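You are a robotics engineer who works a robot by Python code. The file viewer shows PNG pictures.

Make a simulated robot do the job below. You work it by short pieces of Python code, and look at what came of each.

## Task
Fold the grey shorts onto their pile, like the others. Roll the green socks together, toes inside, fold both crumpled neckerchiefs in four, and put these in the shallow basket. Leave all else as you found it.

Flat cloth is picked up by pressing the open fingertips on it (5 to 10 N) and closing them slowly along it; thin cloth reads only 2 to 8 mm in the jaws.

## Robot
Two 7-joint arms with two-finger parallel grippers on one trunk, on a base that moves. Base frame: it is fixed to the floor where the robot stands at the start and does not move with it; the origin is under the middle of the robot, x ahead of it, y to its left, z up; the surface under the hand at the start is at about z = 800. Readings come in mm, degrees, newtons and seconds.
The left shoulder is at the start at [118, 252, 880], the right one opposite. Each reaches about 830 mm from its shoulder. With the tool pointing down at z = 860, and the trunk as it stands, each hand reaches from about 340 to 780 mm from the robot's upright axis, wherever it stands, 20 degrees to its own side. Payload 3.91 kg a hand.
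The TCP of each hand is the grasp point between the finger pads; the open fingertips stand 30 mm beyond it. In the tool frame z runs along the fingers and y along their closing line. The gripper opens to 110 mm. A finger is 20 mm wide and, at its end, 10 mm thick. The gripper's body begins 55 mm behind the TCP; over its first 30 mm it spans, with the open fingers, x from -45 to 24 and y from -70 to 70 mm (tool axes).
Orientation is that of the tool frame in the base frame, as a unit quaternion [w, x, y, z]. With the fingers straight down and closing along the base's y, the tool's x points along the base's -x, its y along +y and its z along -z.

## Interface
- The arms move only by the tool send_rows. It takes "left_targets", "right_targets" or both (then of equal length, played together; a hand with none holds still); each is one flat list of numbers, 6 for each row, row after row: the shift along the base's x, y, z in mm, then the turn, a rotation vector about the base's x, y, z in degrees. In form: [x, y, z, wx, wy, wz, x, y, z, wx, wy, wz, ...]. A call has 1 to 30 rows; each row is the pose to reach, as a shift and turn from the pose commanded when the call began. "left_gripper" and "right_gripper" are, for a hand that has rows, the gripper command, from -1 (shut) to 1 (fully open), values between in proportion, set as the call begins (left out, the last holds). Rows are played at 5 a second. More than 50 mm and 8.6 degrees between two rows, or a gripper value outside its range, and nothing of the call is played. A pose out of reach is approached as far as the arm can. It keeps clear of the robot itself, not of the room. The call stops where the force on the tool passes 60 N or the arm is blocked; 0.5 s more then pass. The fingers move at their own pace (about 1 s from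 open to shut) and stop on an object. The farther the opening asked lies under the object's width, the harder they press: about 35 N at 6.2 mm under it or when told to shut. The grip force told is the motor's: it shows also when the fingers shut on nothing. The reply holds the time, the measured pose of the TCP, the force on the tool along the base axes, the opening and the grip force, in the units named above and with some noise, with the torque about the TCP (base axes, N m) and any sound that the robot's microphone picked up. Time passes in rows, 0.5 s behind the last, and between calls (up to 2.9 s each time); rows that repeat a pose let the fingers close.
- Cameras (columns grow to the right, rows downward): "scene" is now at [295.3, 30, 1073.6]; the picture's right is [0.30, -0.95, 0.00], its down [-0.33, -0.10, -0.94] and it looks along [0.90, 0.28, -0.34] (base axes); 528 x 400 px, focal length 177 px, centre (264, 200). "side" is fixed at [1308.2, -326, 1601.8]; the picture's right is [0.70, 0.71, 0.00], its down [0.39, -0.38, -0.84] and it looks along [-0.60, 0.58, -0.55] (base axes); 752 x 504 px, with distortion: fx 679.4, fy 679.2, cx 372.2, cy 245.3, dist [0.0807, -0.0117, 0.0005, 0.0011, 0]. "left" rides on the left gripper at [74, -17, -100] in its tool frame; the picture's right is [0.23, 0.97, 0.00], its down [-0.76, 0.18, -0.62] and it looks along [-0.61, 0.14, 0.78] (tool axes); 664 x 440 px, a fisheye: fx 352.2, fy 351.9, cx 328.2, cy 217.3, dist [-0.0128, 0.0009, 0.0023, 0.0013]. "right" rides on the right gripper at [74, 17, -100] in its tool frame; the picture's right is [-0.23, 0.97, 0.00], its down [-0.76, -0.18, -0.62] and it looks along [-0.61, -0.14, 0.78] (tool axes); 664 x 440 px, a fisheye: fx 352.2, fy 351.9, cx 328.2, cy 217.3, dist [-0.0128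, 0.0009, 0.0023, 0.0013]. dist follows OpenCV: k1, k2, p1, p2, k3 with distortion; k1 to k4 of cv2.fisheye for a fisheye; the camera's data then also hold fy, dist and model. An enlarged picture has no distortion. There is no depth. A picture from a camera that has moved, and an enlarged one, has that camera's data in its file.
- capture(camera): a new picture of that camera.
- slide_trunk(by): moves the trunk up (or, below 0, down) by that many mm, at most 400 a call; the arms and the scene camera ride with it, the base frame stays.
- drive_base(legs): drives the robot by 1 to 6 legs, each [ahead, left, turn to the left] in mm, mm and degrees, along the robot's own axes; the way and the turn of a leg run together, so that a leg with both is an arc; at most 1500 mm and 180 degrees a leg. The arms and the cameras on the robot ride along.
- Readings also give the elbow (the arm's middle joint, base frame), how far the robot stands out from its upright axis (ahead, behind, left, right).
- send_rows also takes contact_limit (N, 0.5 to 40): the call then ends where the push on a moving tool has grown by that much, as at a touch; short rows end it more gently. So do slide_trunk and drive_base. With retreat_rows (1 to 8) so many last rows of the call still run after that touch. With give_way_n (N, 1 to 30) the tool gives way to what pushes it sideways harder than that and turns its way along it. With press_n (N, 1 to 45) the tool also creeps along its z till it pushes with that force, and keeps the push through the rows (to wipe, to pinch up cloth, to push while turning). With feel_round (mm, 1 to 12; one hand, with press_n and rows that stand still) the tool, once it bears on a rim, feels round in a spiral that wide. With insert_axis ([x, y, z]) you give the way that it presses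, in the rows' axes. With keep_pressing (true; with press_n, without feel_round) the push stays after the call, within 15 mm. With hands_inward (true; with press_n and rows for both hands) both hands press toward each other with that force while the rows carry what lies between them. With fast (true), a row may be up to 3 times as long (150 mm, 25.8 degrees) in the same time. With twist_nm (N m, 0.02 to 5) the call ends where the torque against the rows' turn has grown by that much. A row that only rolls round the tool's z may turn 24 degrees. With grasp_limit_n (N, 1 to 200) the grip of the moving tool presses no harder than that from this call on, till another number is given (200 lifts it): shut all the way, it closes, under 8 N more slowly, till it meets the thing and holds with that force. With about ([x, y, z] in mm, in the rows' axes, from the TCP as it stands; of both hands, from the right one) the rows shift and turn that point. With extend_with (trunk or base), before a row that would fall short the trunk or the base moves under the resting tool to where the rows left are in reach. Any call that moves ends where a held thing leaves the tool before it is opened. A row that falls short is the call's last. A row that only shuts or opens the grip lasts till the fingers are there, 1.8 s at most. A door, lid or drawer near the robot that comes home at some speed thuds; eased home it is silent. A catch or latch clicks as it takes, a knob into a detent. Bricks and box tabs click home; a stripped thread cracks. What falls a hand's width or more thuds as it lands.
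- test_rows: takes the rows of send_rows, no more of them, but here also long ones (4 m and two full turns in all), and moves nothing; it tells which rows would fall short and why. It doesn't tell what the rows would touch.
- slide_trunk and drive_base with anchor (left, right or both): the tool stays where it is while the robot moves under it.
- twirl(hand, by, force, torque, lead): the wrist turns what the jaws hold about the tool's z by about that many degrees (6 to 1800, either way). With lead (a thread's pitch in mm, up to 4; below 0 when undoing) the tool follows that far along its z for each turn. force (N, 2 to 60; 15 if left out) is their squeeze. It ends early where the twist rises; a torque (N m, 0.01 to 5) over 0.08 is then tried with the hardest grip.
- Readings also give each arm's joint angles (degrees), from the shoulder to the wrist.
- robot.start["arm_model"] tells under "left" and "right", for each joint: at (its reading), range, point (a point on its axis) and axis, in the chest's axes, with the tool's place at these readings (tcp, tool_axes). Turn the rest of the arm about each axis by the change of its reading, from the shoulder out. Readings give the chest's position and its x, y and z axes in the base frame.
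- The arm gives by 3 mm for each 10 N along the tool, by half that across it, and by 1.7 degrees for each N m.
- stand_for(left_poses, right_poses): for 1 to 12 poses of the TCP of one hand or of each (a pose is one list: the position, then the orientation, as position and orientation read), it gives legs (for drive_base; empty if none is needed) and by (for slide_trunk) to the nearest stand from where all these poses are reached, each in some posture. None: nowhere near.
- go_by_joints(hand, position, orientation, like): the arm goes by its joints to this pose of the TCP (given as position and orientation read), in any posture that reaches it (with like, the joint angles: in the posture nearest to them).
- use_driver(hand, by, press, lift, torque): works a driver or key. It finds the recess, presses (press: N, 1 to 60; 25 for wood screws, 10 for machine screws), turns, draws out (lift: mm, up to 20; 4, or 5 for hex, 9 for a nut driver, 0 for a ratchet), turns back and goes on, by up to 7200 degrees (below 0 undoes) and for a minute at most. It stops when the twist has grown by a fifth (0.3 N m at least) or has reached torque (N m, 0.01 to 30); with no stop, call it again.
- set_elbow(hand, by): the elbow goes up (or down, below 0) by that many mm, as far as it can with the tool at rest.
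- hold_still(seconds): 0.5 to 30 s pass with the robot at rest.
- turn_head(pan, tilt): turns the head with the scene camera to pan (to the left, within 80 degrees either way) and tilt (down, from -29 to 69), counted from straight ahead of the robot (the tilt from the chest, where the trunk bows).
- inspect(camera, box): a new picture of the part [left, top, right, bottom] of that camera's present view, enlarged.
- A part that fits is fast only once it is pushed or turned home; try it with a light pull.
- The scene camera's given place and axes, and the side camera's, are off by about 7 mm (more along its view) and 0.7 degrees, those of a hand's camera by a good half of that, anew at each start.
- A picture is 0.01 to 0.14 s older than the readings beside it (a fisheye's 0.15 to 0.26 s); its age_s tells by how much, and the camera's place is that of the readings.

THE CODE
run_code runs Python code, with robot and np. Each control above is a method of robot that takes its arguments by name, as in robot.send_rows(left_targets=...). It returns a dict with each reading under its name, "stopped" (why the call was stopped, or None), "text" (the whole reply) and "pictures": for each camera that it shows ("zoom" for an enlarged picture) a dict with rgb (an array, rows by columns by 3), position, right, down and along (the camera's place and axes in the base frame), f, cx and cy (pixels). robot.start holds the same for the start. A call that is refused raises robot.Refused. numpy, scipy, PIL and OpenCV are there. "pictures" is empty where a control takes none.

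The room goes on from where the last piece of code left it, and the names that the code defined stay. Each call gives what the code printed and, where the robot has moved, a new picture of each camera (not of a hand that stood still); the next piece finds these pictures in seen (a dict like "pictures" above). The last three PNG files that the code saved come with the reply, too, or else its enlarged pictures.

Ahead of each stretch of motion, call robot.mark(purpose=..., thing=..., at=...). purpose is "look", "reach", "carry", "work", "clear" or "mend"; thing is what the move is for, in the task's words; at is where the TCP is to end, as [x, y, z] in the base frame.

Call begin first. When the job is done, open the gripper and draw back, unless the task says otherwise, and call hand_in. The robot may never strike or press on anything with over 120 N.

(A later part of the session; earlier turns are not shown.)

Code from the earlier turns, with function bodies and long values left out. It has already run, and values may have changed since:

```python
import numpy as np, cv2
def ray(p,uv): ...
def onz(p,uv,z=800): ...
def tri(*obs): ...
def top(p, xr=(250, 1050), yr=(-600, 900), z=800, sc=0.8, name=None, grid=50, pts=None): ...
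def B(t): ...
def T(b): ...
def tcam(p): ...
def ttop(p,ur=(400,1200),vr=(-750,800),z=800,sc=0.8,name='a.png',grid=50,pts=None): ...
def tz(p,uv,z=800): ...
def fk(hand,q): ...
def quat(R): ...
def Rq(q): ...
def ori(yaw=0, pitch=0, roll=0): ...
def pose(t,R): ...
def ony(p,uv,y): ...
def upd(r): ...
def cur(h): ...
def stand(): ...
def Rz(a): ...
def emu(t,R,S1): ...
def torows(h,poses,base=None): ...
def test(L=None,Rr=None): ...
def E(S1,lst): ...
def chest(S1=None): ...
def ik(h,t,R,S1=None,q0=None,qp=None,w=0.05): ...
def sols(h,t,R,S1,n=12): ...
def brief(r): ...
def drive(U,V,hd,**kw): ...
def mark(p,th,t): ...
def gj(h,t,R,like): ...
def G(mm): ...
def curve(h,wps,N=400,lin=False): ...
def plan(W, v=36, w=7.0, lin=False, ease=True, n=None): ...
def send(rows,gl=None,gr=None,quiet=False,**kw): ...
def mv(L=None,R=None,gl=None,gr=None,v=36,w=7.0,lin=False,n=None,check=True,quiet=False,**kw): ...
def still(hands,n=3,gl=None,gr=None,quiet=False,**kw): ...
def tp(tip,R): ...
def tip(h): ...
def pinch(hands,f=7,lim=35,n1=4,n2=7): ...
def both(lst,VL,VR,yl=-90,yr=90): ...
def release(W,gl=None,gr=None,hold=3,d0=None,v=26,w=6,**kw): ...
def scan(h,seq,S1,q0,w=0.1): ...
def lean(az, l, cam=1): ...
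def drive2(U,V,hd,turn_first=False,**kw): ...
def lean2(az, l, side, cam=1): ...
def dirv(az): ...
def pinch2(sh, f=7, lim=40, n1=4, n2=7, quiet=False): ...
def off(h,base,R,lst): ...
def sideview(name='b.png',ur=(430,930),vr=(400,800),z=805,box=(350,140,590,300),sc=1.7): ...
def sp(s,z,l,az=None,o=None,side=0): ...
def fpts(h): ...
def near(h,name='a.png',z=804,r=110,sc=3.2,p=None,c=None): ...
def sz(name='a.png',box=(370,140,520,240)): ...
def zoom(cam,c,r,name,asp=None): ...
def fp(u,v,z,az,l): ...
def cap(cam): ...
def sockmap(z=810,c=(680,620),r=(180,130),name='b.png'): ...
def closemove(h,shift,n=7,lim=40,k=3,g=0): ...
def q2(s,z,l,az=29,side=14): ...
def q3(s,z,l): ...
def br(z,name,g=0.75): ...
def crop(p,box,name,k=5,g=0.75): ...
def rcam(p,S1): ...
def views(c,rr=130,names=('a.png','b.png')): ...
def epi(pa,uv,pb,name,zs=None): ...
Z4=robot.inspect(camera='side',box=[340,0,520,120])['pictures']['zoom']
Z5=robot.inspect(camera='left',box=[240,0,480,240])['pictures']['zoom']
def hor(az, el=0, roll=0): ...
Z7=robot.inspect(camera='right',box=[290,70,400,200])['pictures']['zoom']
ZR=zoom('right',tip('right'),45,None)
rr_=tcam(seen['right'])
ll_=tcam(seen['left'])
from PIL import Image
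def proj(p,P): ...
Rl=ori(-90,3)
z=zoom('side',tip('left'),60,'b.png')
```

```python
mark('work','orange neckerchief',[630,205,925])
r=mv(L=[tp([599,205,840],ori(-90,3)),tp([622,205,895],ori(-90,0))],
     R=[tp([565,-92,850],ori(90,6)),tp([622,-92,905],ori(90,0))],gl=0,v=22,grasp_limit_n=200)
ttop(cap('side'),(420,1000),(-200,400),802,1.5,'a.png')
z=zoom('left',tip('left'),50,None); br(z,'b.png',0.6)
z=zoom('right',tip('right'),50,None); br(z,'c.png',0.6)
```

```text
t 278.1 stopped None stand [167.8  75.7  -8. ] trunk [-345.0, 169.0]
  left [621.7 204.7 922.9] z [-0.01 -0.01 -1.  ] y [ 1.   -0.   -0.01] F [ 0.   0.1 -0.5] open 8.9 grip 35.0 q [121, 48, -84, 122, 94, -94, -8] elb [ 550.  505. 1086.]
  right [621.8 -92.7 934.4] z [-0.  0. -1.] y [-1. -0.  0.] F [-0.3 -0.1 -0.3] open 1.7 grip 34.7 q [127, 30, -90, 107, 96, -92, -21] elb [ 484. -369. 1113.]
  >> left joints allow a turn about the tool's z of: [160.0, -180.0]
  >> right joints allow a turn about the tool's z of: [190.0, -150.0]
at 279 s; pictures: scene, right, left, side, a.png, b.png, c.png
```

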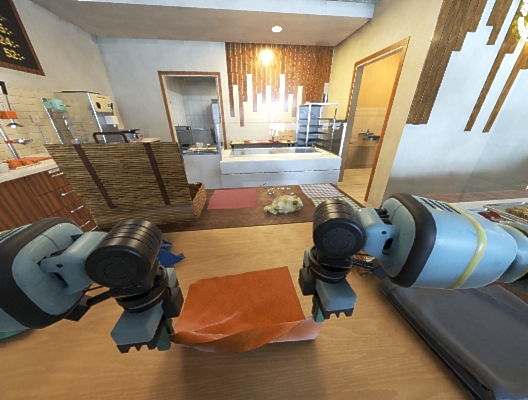

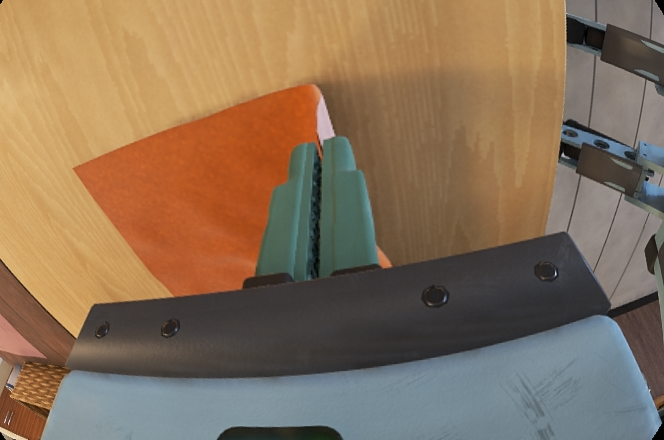

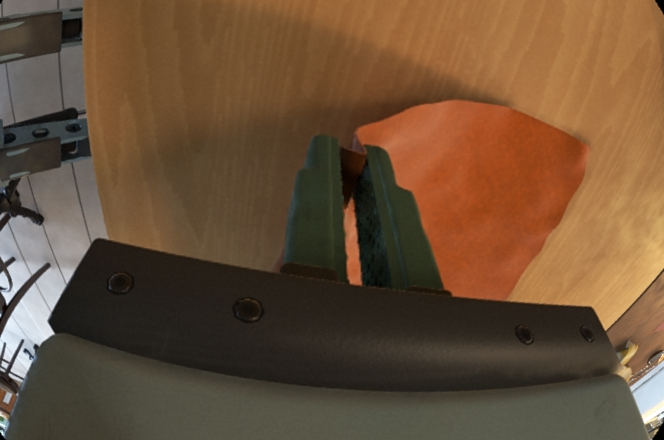

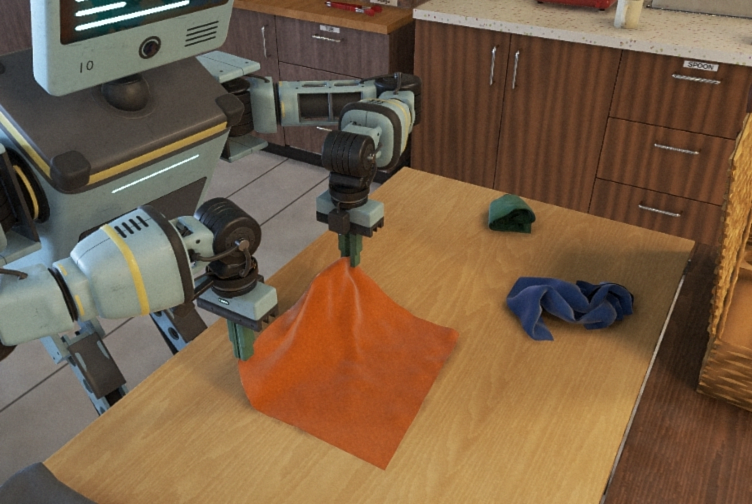

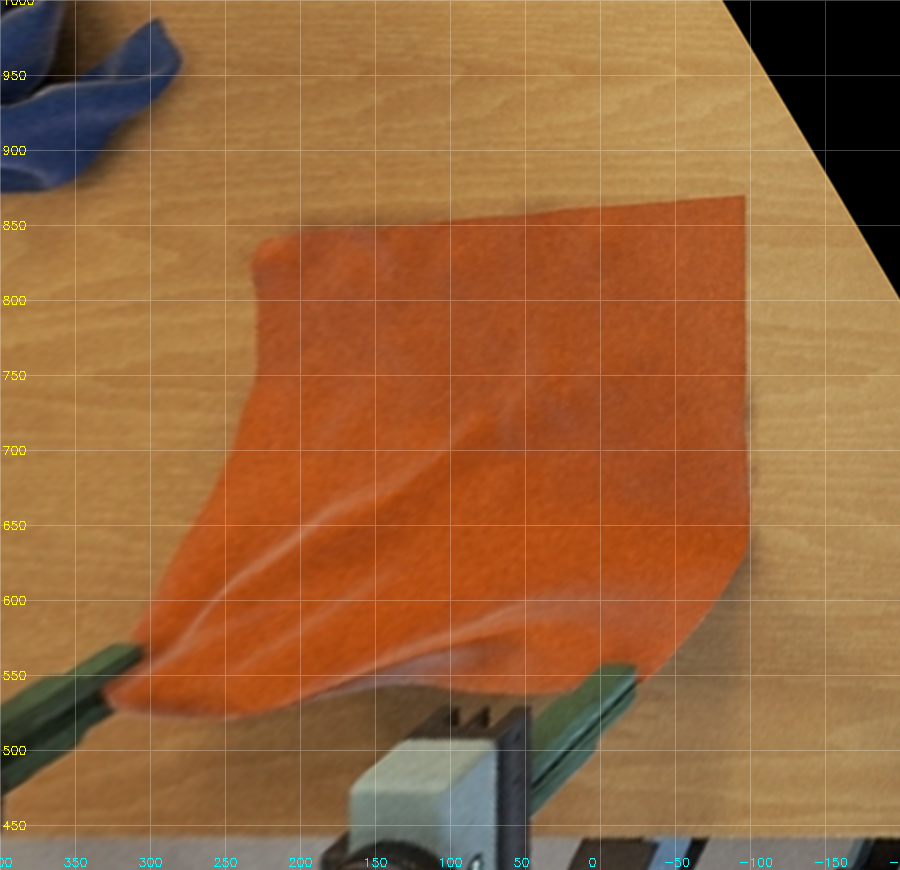

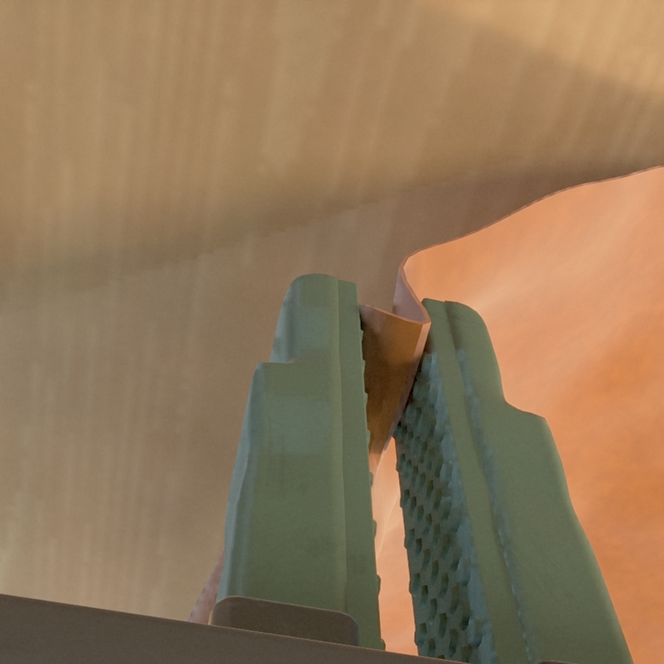

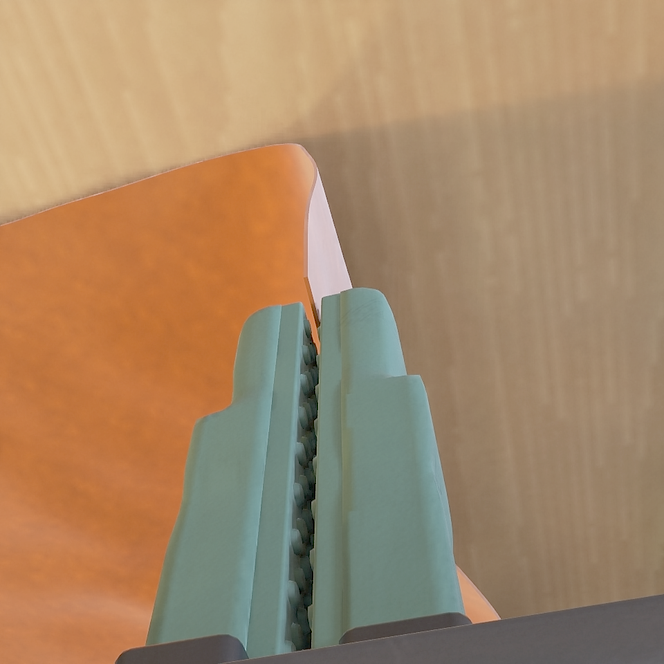

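```python
pl=cap('left');pr=cap('right');psc=cap('scene')
a=ttop(pl,(560,920),(-130,290),803,1.6,'a.png',grid=20)
b=ttop(pr,(560,920),(-160,260),803,1.6,'b.png',grid=20)
z=zoom('left',(830,215,805),60,None); br(z,'c.png',0.7)
```

```text
at 279 s; pictures: a.png, b.png, c.png
```

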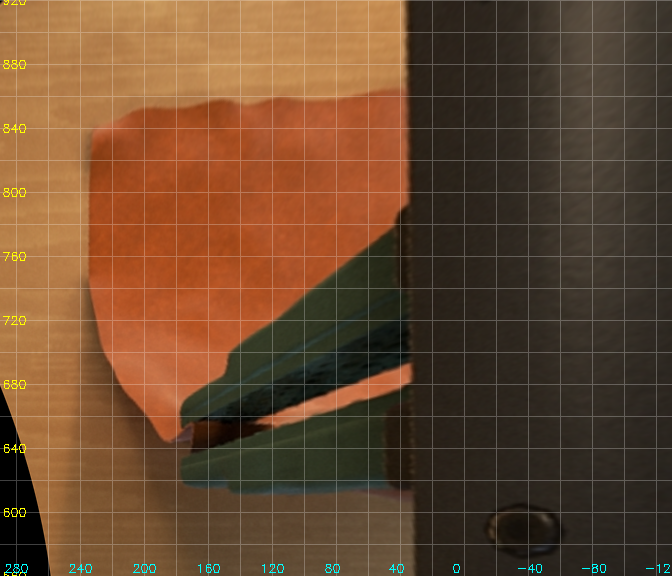

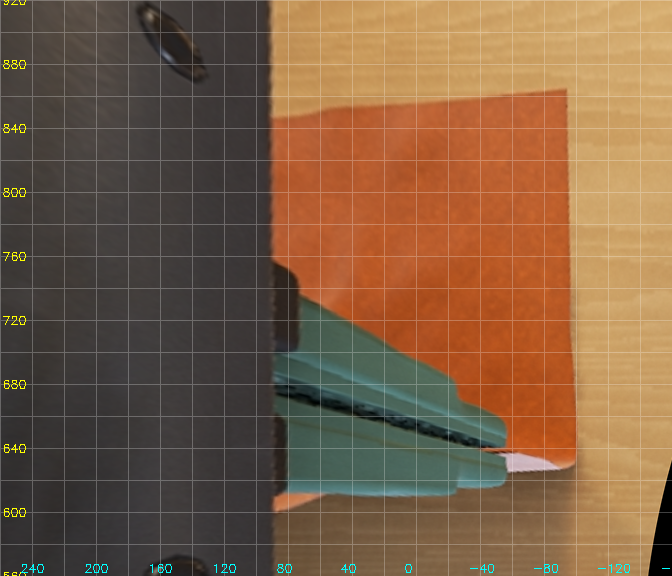

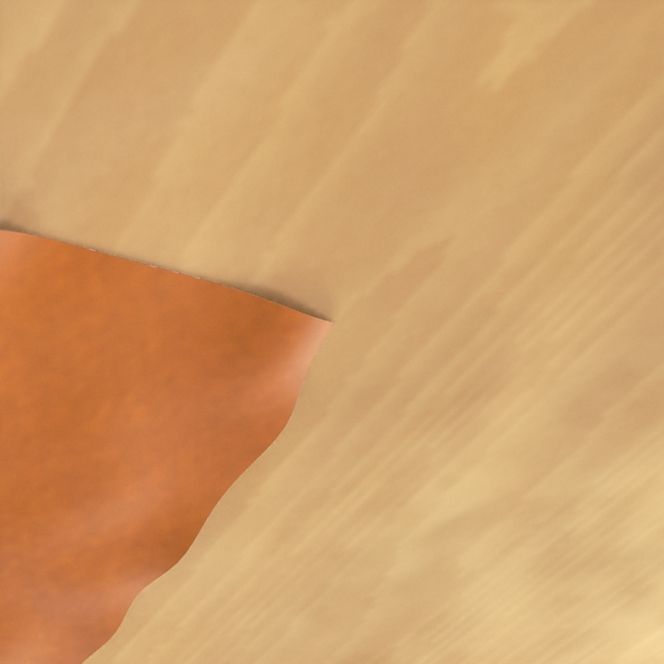

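```python
import os,glob
print(os.getcwd(),sorted(glob.glob('*.png')))
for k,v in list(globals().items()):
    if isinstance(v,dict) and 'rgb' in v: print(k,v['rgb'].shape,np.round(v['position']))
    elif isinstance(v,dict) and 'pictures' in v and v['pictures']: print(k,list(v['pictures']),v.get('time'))
z=zoom('side',(800,170,805),110,None); br(z,'a.png',0.8)
z=zoom('scene',(780,150,805),110,None); br(z,'b.png',1.2)
z=zoom('left',(780,190,805),110,None); br(z,'c.png',0.8)
```

```text
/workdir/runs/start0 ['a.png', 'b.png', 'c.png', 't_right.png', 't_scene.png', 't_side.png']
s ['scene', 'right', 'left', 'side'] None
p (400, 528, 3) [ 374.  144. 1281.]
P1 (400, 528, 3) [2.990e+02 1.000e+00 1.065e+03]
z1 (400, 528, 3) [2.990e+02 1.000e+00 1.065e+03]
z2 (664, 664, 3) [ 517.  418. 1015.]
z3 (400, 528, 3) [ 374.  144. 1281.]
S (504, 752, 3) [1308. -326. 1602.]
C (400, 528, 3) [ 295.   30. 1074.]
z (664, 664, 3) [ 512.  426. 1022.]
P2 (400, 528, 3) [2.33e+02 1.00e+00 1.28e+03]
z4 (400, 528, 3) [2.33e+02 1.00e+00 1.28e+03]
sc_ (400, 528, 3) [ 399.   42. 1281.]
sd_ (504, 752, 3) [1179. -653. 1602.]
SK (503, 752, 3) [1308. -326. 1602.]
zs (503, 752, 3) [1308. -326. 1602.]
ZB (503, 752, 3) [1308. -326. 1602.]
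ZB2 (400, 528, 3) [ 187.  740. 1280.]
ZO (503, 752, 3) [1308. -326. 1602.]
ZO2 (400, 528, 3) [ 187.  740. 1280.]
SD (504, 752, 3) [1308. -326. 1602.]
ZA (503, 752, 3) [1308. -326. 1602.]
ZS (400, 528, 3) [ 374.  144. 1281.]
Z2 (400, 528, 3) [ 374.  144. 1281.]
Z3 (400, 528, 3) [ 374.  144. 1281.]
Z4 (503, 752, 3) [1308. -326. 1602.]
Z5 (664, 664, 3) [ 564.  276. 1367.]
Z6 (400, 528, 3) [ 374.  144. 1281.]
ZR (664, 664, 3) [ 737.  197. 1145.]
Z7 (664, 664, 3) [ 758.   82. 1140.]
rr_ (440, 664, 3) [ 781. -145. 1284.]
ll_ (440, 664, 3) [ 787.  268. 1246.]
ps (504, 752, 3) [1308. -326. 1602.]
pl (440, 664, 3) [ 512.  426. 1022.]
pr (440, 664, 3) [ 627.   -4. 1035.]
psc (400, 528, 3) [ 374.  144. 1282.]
at 279 s; pictures: a.png, b.png, c.png
```

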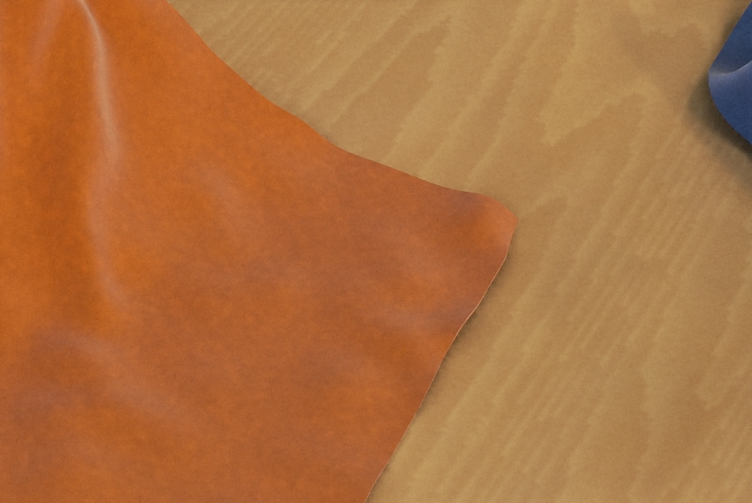

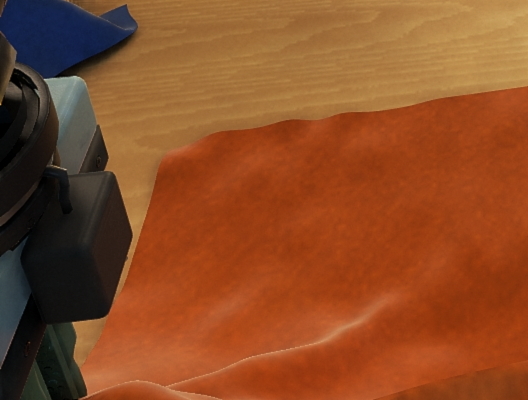

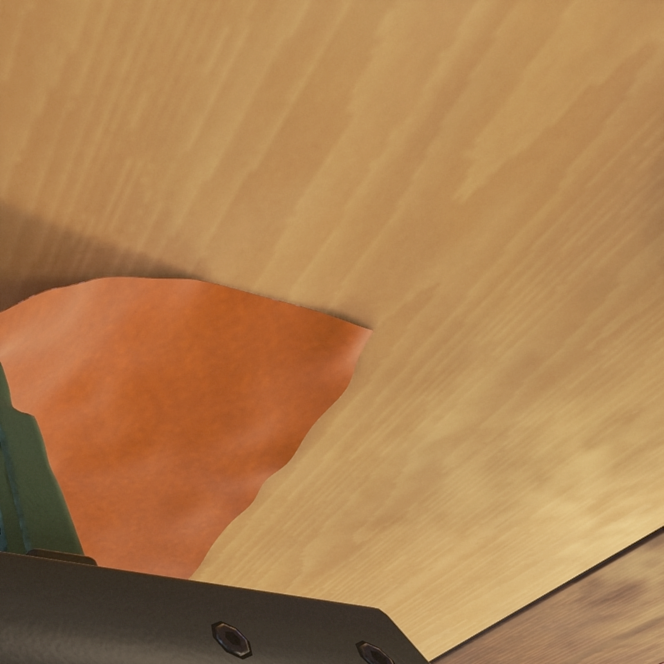

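```python
Image.fromarray(np.vstack([ll_['rgb'],rr_['rgb']])).save('a.png')
Image.fromarray(np.hstack([Z4['rgb'][:500],Z5['rgb'][:500]])).save('b.png')
Image.fromarray(np.hstack([ZR['rgb'],Z7['rgb']])).save('c.png')
```

```text
at 279 s; pictures: a.png, b.png, c.png
```

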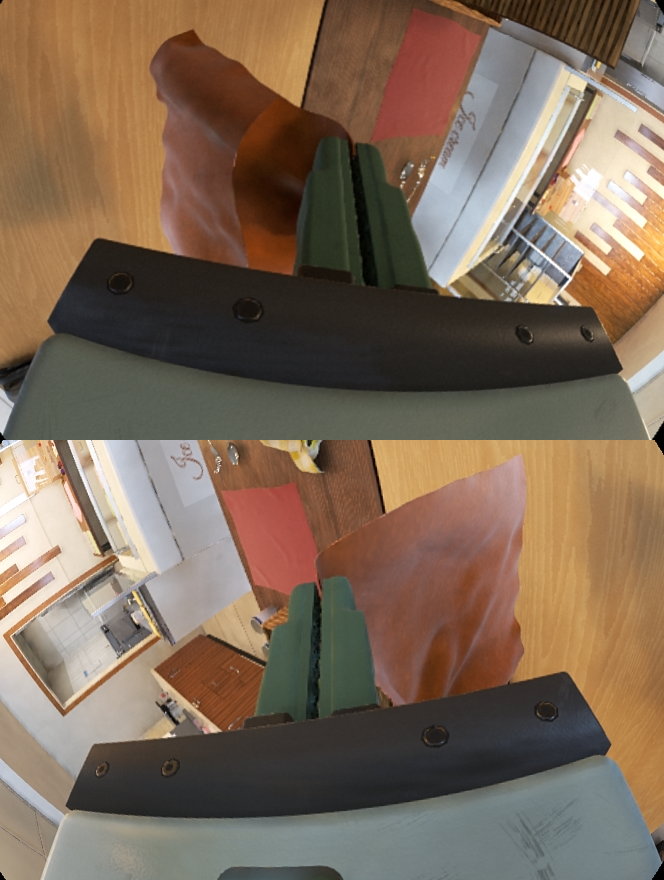

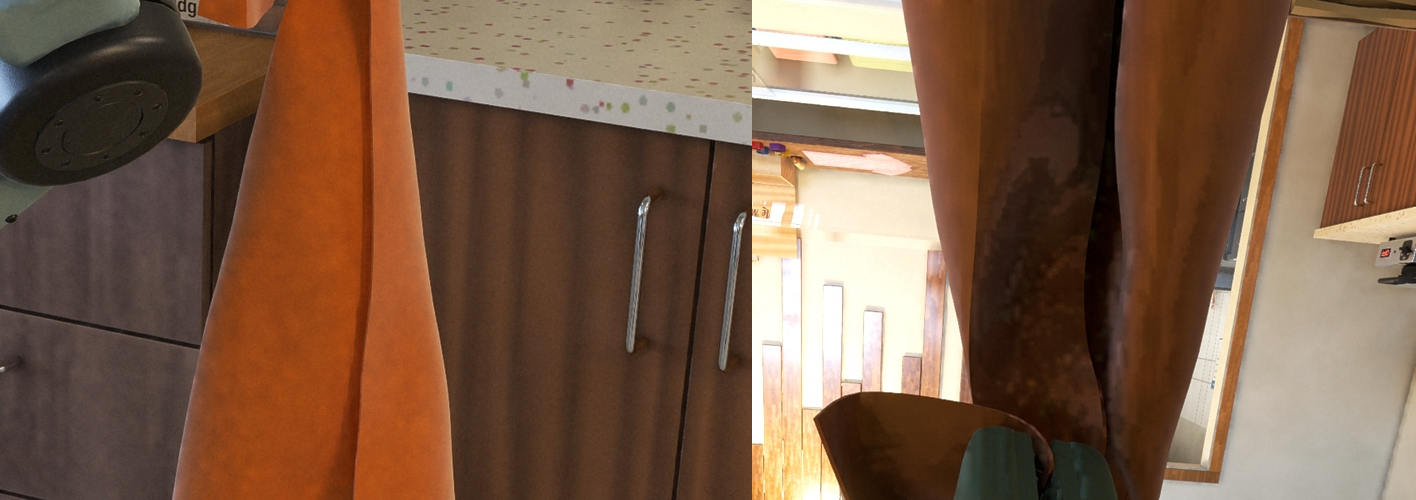

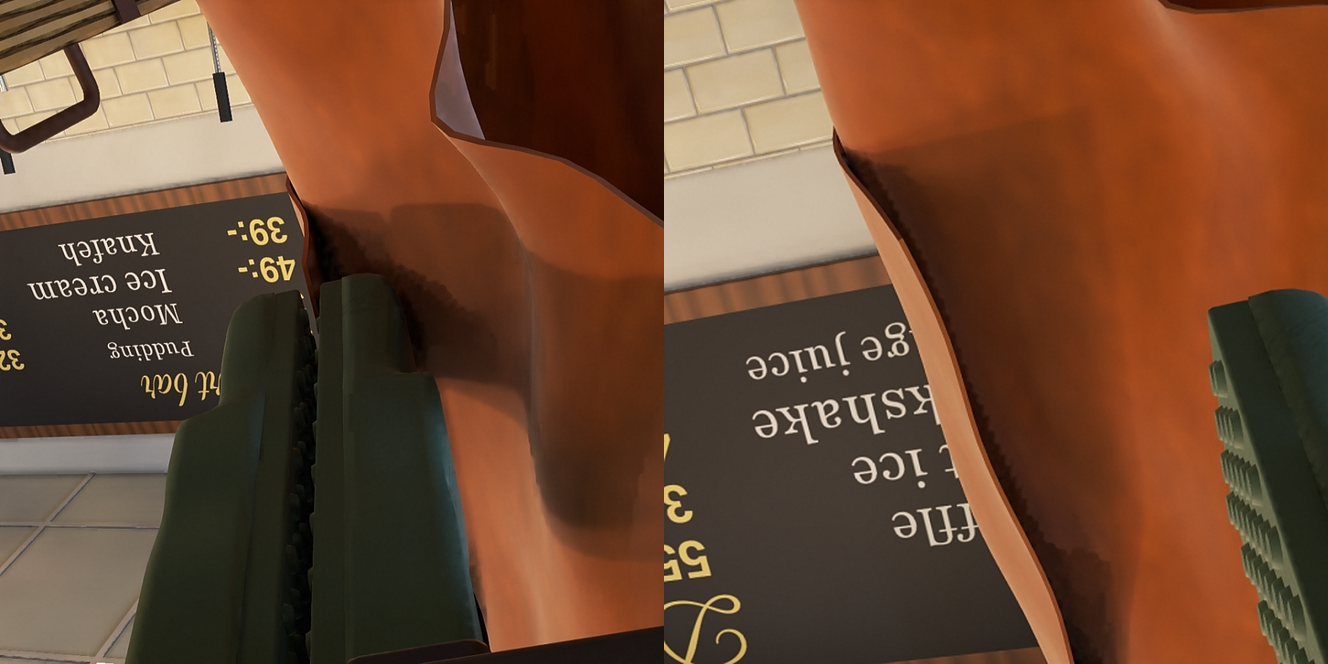

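```python
RlF=ori(-90,-18);RrF=ori(90,-14)
S1=np.array([278,70,-8.])
print(test(E(S1,[tp([815,213,812],RlF)]),E(S1,[tp([853,-87,812],RrF)])) if False else '')
mark('work','orange neckerchief',[732,200,923])
drive(278,76,-8)
print(cur('left')[0],cur('right')[0])
r=mv(L=[tp([775,210,868],ori(-90,-10)),tp([806,213,826],RlF)],
     R=[tp([798,-89,880],ori(90,-8)),tp([844,-87,826],RrF)],v=24)
pl=cap('left');pr=cap('right')
near('left',name='a.png',p=pl,z=804,r=110,sc=3)
near('right',name='b.png',p=pr,z=804,r=110,sc=3)
ttop(cap('side'),(560,960),(-200,330),802,1.6,'c.png')
```

```text
t 280.2 stopped None stand [279.1  70.7  -8.1] trunk [-347.0, 168.0]
  left [732.5 205.2 922.6] z [-0.01 -0.01 -1.  ] y [ 1.   -0.   -0.01] F [ 0.1  0.4 -0.2] open 8.9 grip 35.1 q [121, 48, -84, 122, 93, -94, -8] elb [ 659.  506. 1086.]
  right [732.8 -92.4 934.4] z [ 0.  0. -1.] y [-1. -0. -0.] F [-0.3 -0.3 -0.1] open 1.7 grip 35.3 q [127, 30, -90, 107, 96, -92, -21] elb [ 595. -369. 1113.]
[732.47188641 205.21485232 922.6       ] [732.84995181 -92.42482425 934.4       ]
t 282.3 stopped None stand [279.5  70.6  -8.1] trunk [-347.0, 168.0]
  left [814.6 213.1 854.5] z [-0.31  0.   -0.95] y [ 0.95 -0.   -0.31] F [0.1 0.2 0.1] open 9.6 grip 34.6 q [113, 39, -87, 89, 99, -98, -31] elb [ 686.  457. 1047.]
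  right [850.6 -87.2 855.4] z [-0.23  0.   -0.97] y [-0.97 -0.    0.23] F [-0.3 -0.6 -0.1] open 1.7 grip 34.7 q [118, 10, -93, 58, 98, -96, -50] elb [ 642. -261. 1065.]
  >> left joints allow a turn about the tool's z of: [140.0, -200.0]
  >> right joints allow a turn about the tool's z of: [220.0, -120.0]
at 282 s; pictures: scene, right, left, side, a.png, b.png, c.png
```

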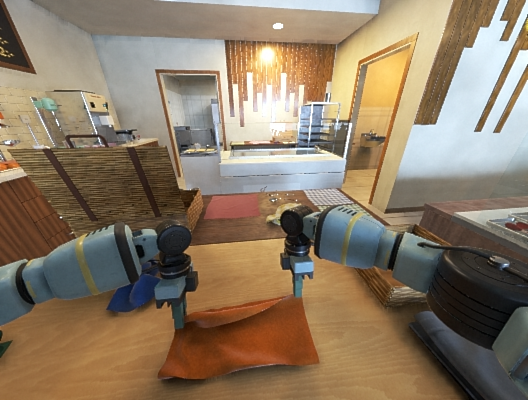

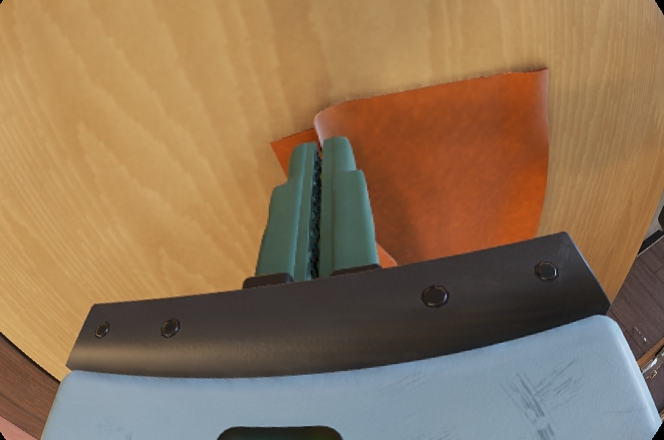

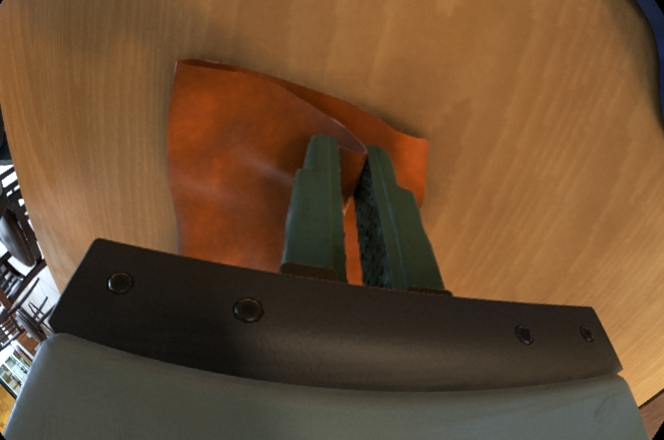

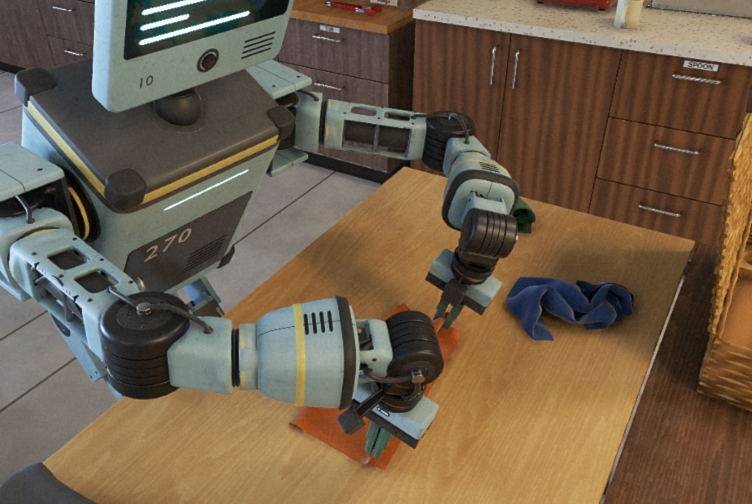

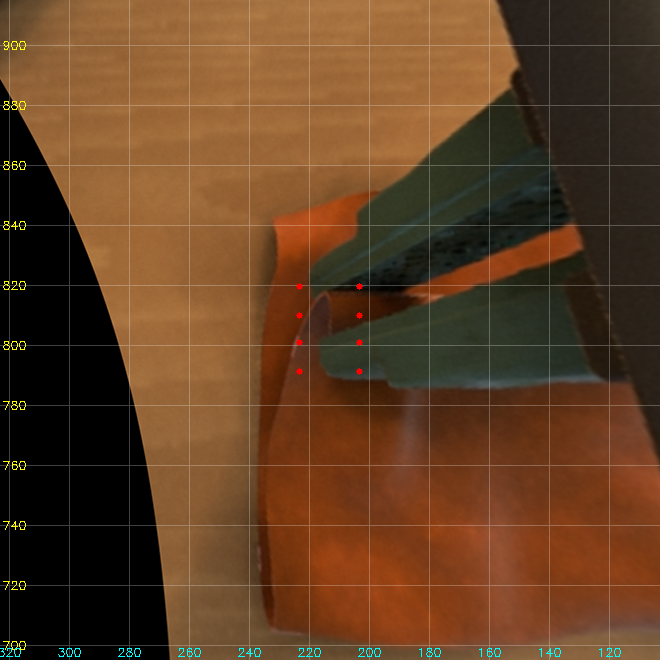

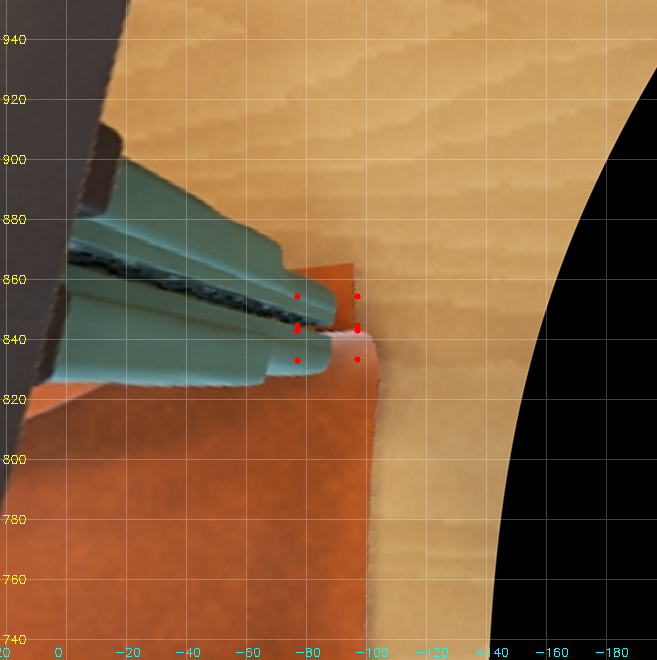

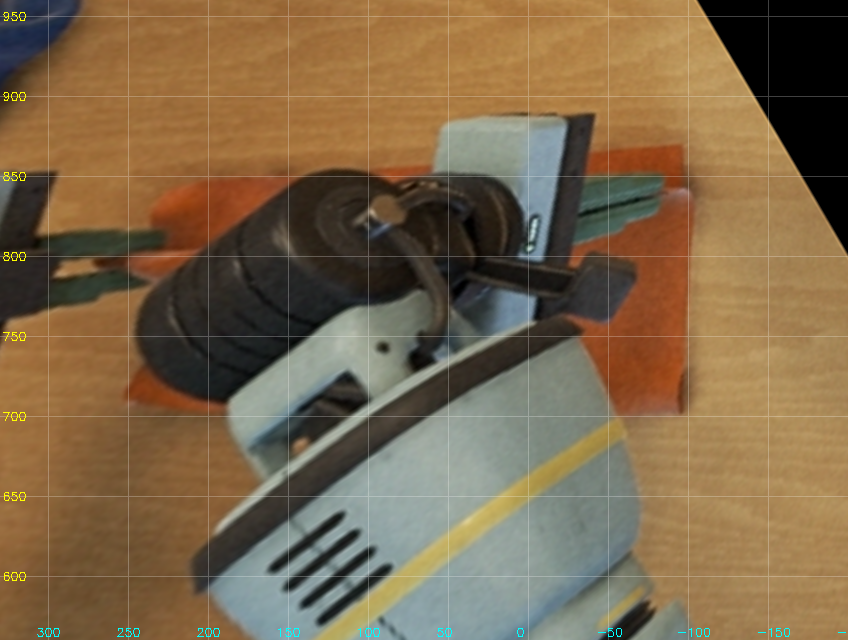

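```python
z=zoom('scene',(790,60,810),110,'a.png')
ttop(z,(660,900),(-130,270),806,2.0,'b.png',grid=20)
z=zoom('left',(800,200,820),60,None); br(z,'c.png',0.7)
```

```text
at 282 s; pictures: a.png, b.png, c.png
```

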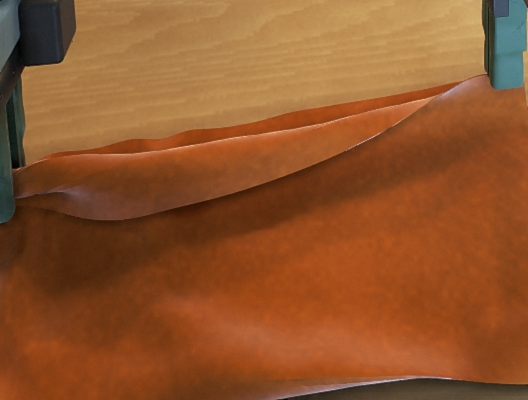

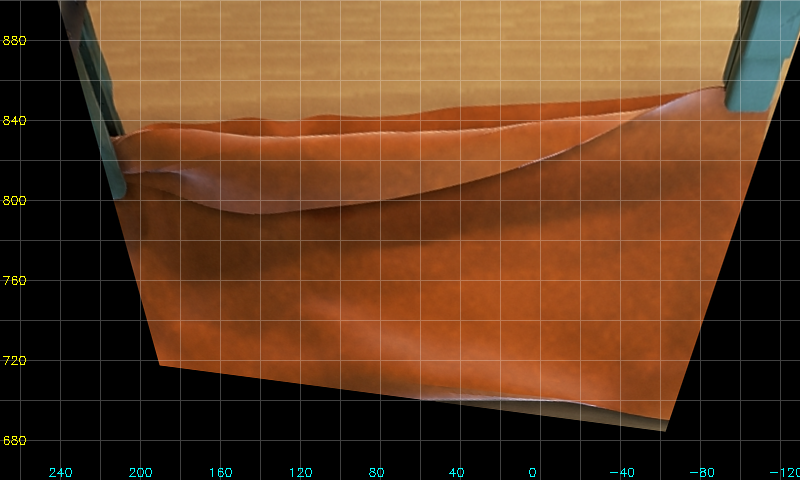

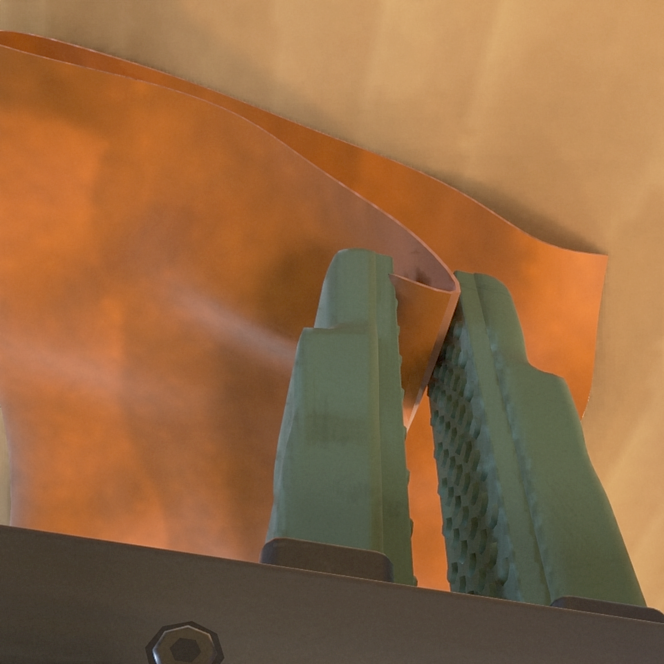

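```python
mark('work','orange neckerchief',[820,215,848])
r=mv(L=[tp([811,216,820],RlF)],R=[tp([850,-86,815],RrF)],v=12,quiet=True)
mark('clear','orange neckerchief',[770,215,930])
r=release({'left':[tp([808,218,856],ori(-90,-15)),tp([772,215,900],ori(-40,0))],
           'right':[tp([848,-88,852],ori(90,-12)),tp([740,-230,930],ori(70,0))]},gl=28,gr=24,hold=3,v=34,w=7.5)
ps=cap('side');pl=cap('left')
ttop(ps,(620,940),(-160,300),803,2.0,'a.png',grid=20)
z=zoom('scene',(780,70,805),130,'b.png')
near('left',name='c.png',p=pl,z=804,r=120,sc=3)
```

```text
t 287.0 stopped None stand [279.5  70.7  -8.1] trunk [-347.0, 168.0]
  left [772.3 215.  930. ] z [ 0. -0. -1.] y [ 0.64  0.77 -0.  ] F [ 0.1 -0.  -0.2] open 28.4 grip 0.0 q [122, 48, -85, 114, 93, -95, 35] elb [ 662.  503. 1092.]
  right [ 739.2 -229.3  959.9] z [ 0.   -0.01 -1.  ] y [-0.94  0.34 -0.  ] F [-0.3 -0.3 -0.3] open 23.8 grip 0.0 q [129, 48, -88, 107, 97, -96, -19] elb [ 523. -447. 1117.]
  >> left joints allow a turn about the tool's z of: [200.0, -130.0]
  >> right joints allow a turn about the tool's z of: [190.0, -150.0]
at 287 s; pictures: scene, right, left, side, a.png, b.png, c.png
```

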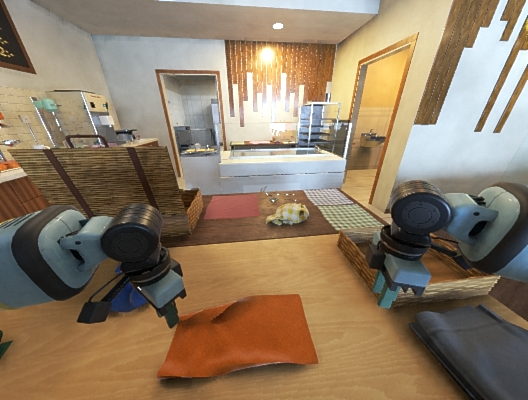

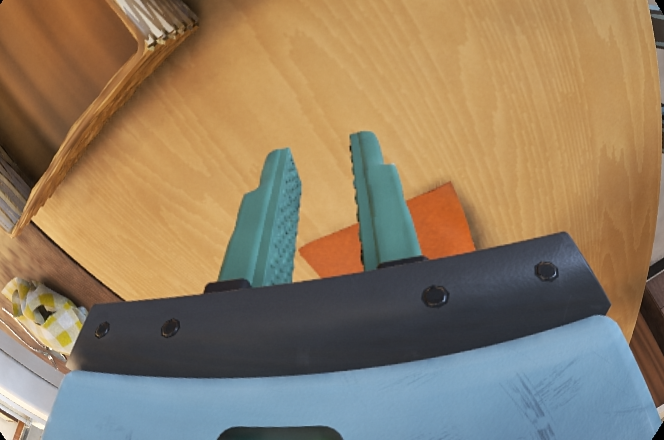

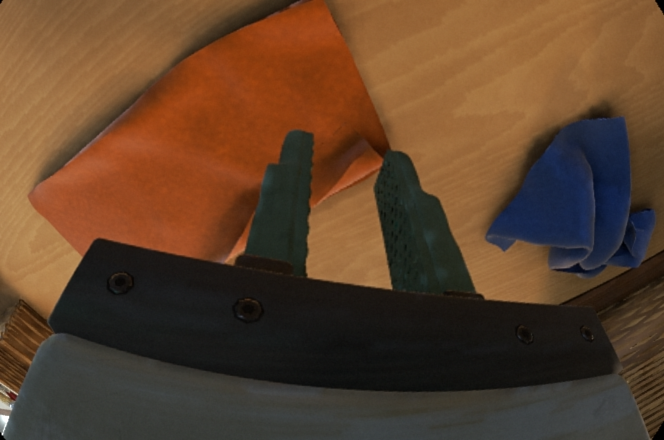

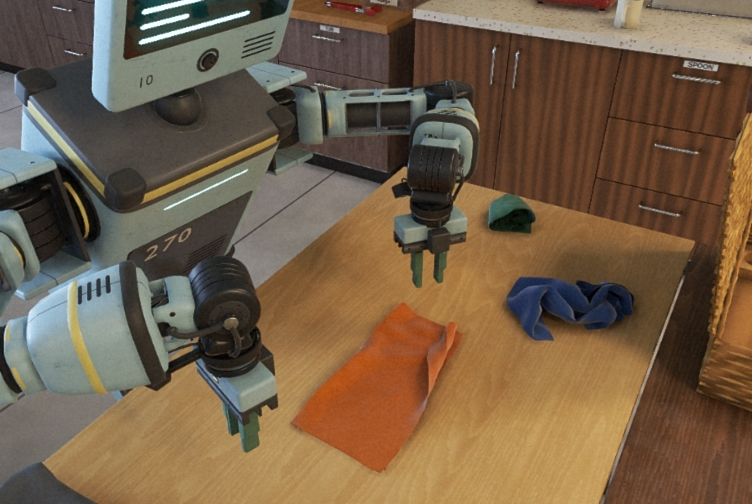

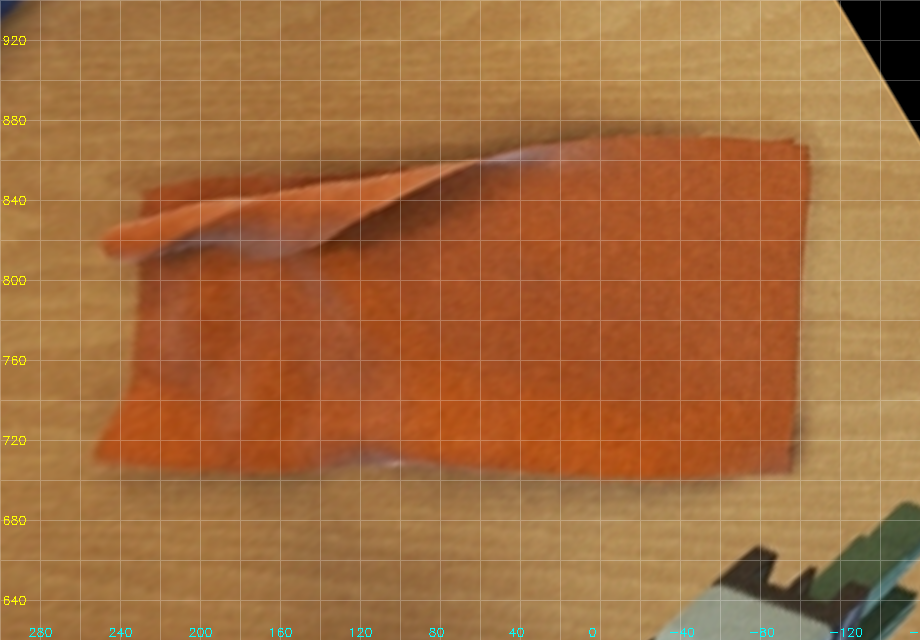

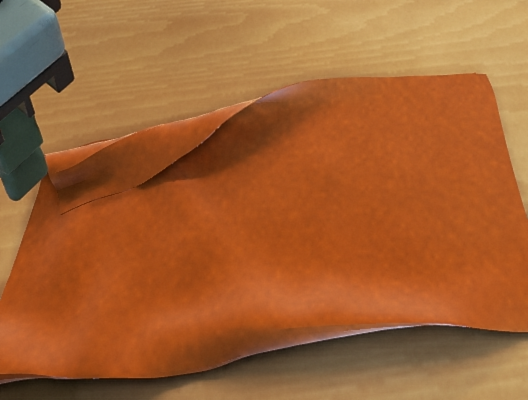

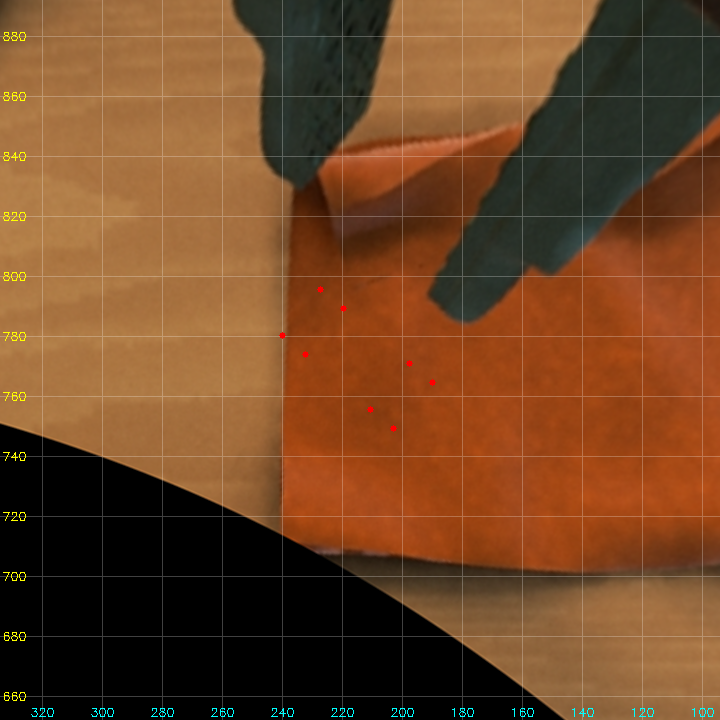

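```python
z=zoom('side',(820,190,815),55,'a.png')
z=zoom('left',(815,200,815),50,None); br(z,'b.png',0.55)
z=zoom('scene',(815,180,815),45,None); Image.fromarray(z['rgb']).resize((1056,800),Image.BICUBIC).save('c.png')
```

```text
at 287 s; pictures: a.png, b.png, c.png
```

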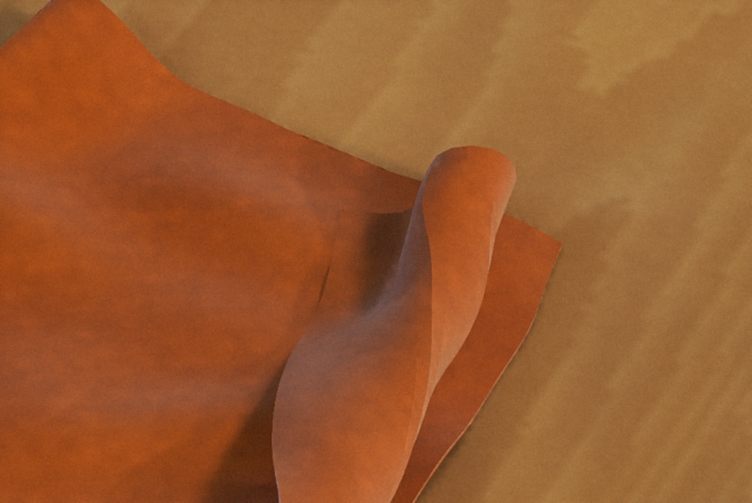

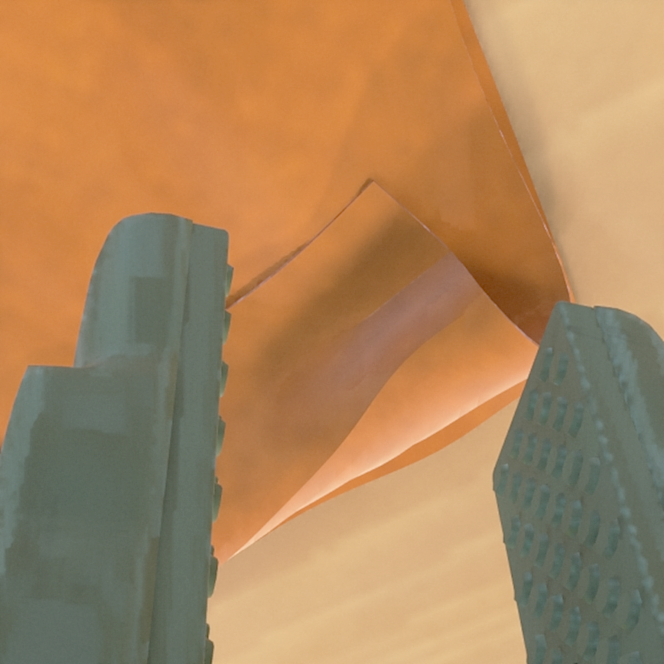

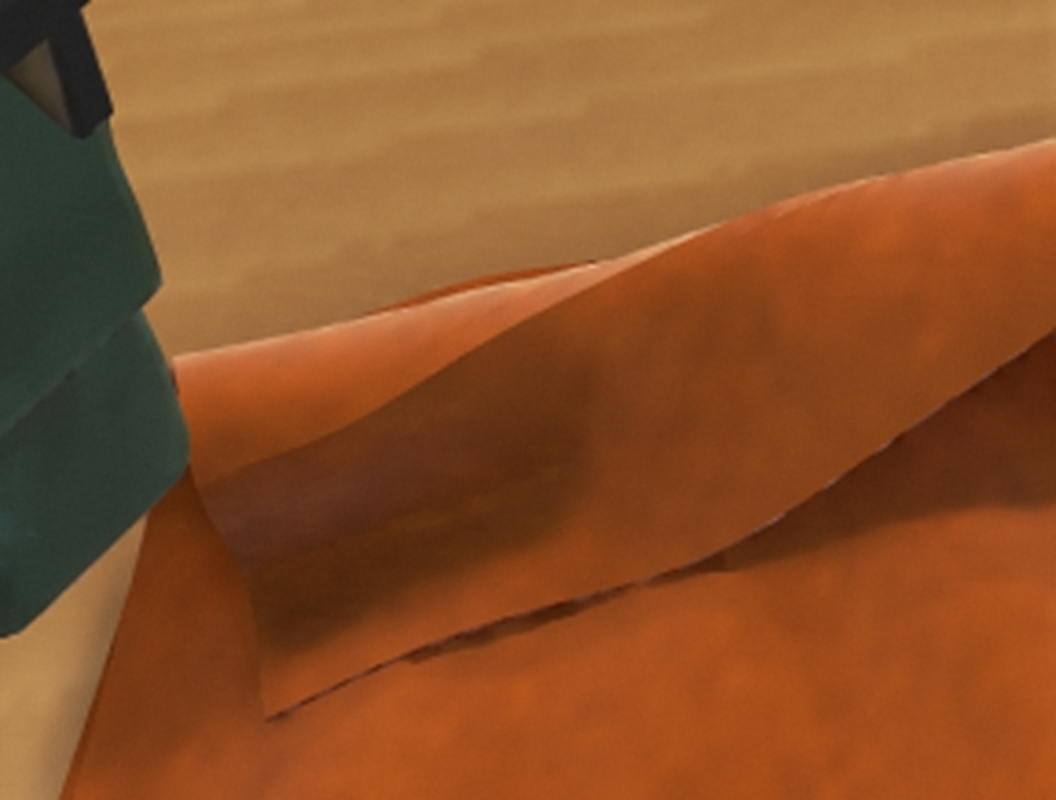

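```python
Zs=zoom('side',(820,150,815),75,'a.png')
Zc=zoom('scene',(815,150,815),70,None); Image.fromarray(Zc['rgb']).resize((1056,800),Image.BICUBIC).save('b.png')
Zl=zoom('left',(815,160,815),90,None); br(Zl,'c.png',0.55)
```

```text
at 287 s; pictures: a.png, b.png, c.png
```

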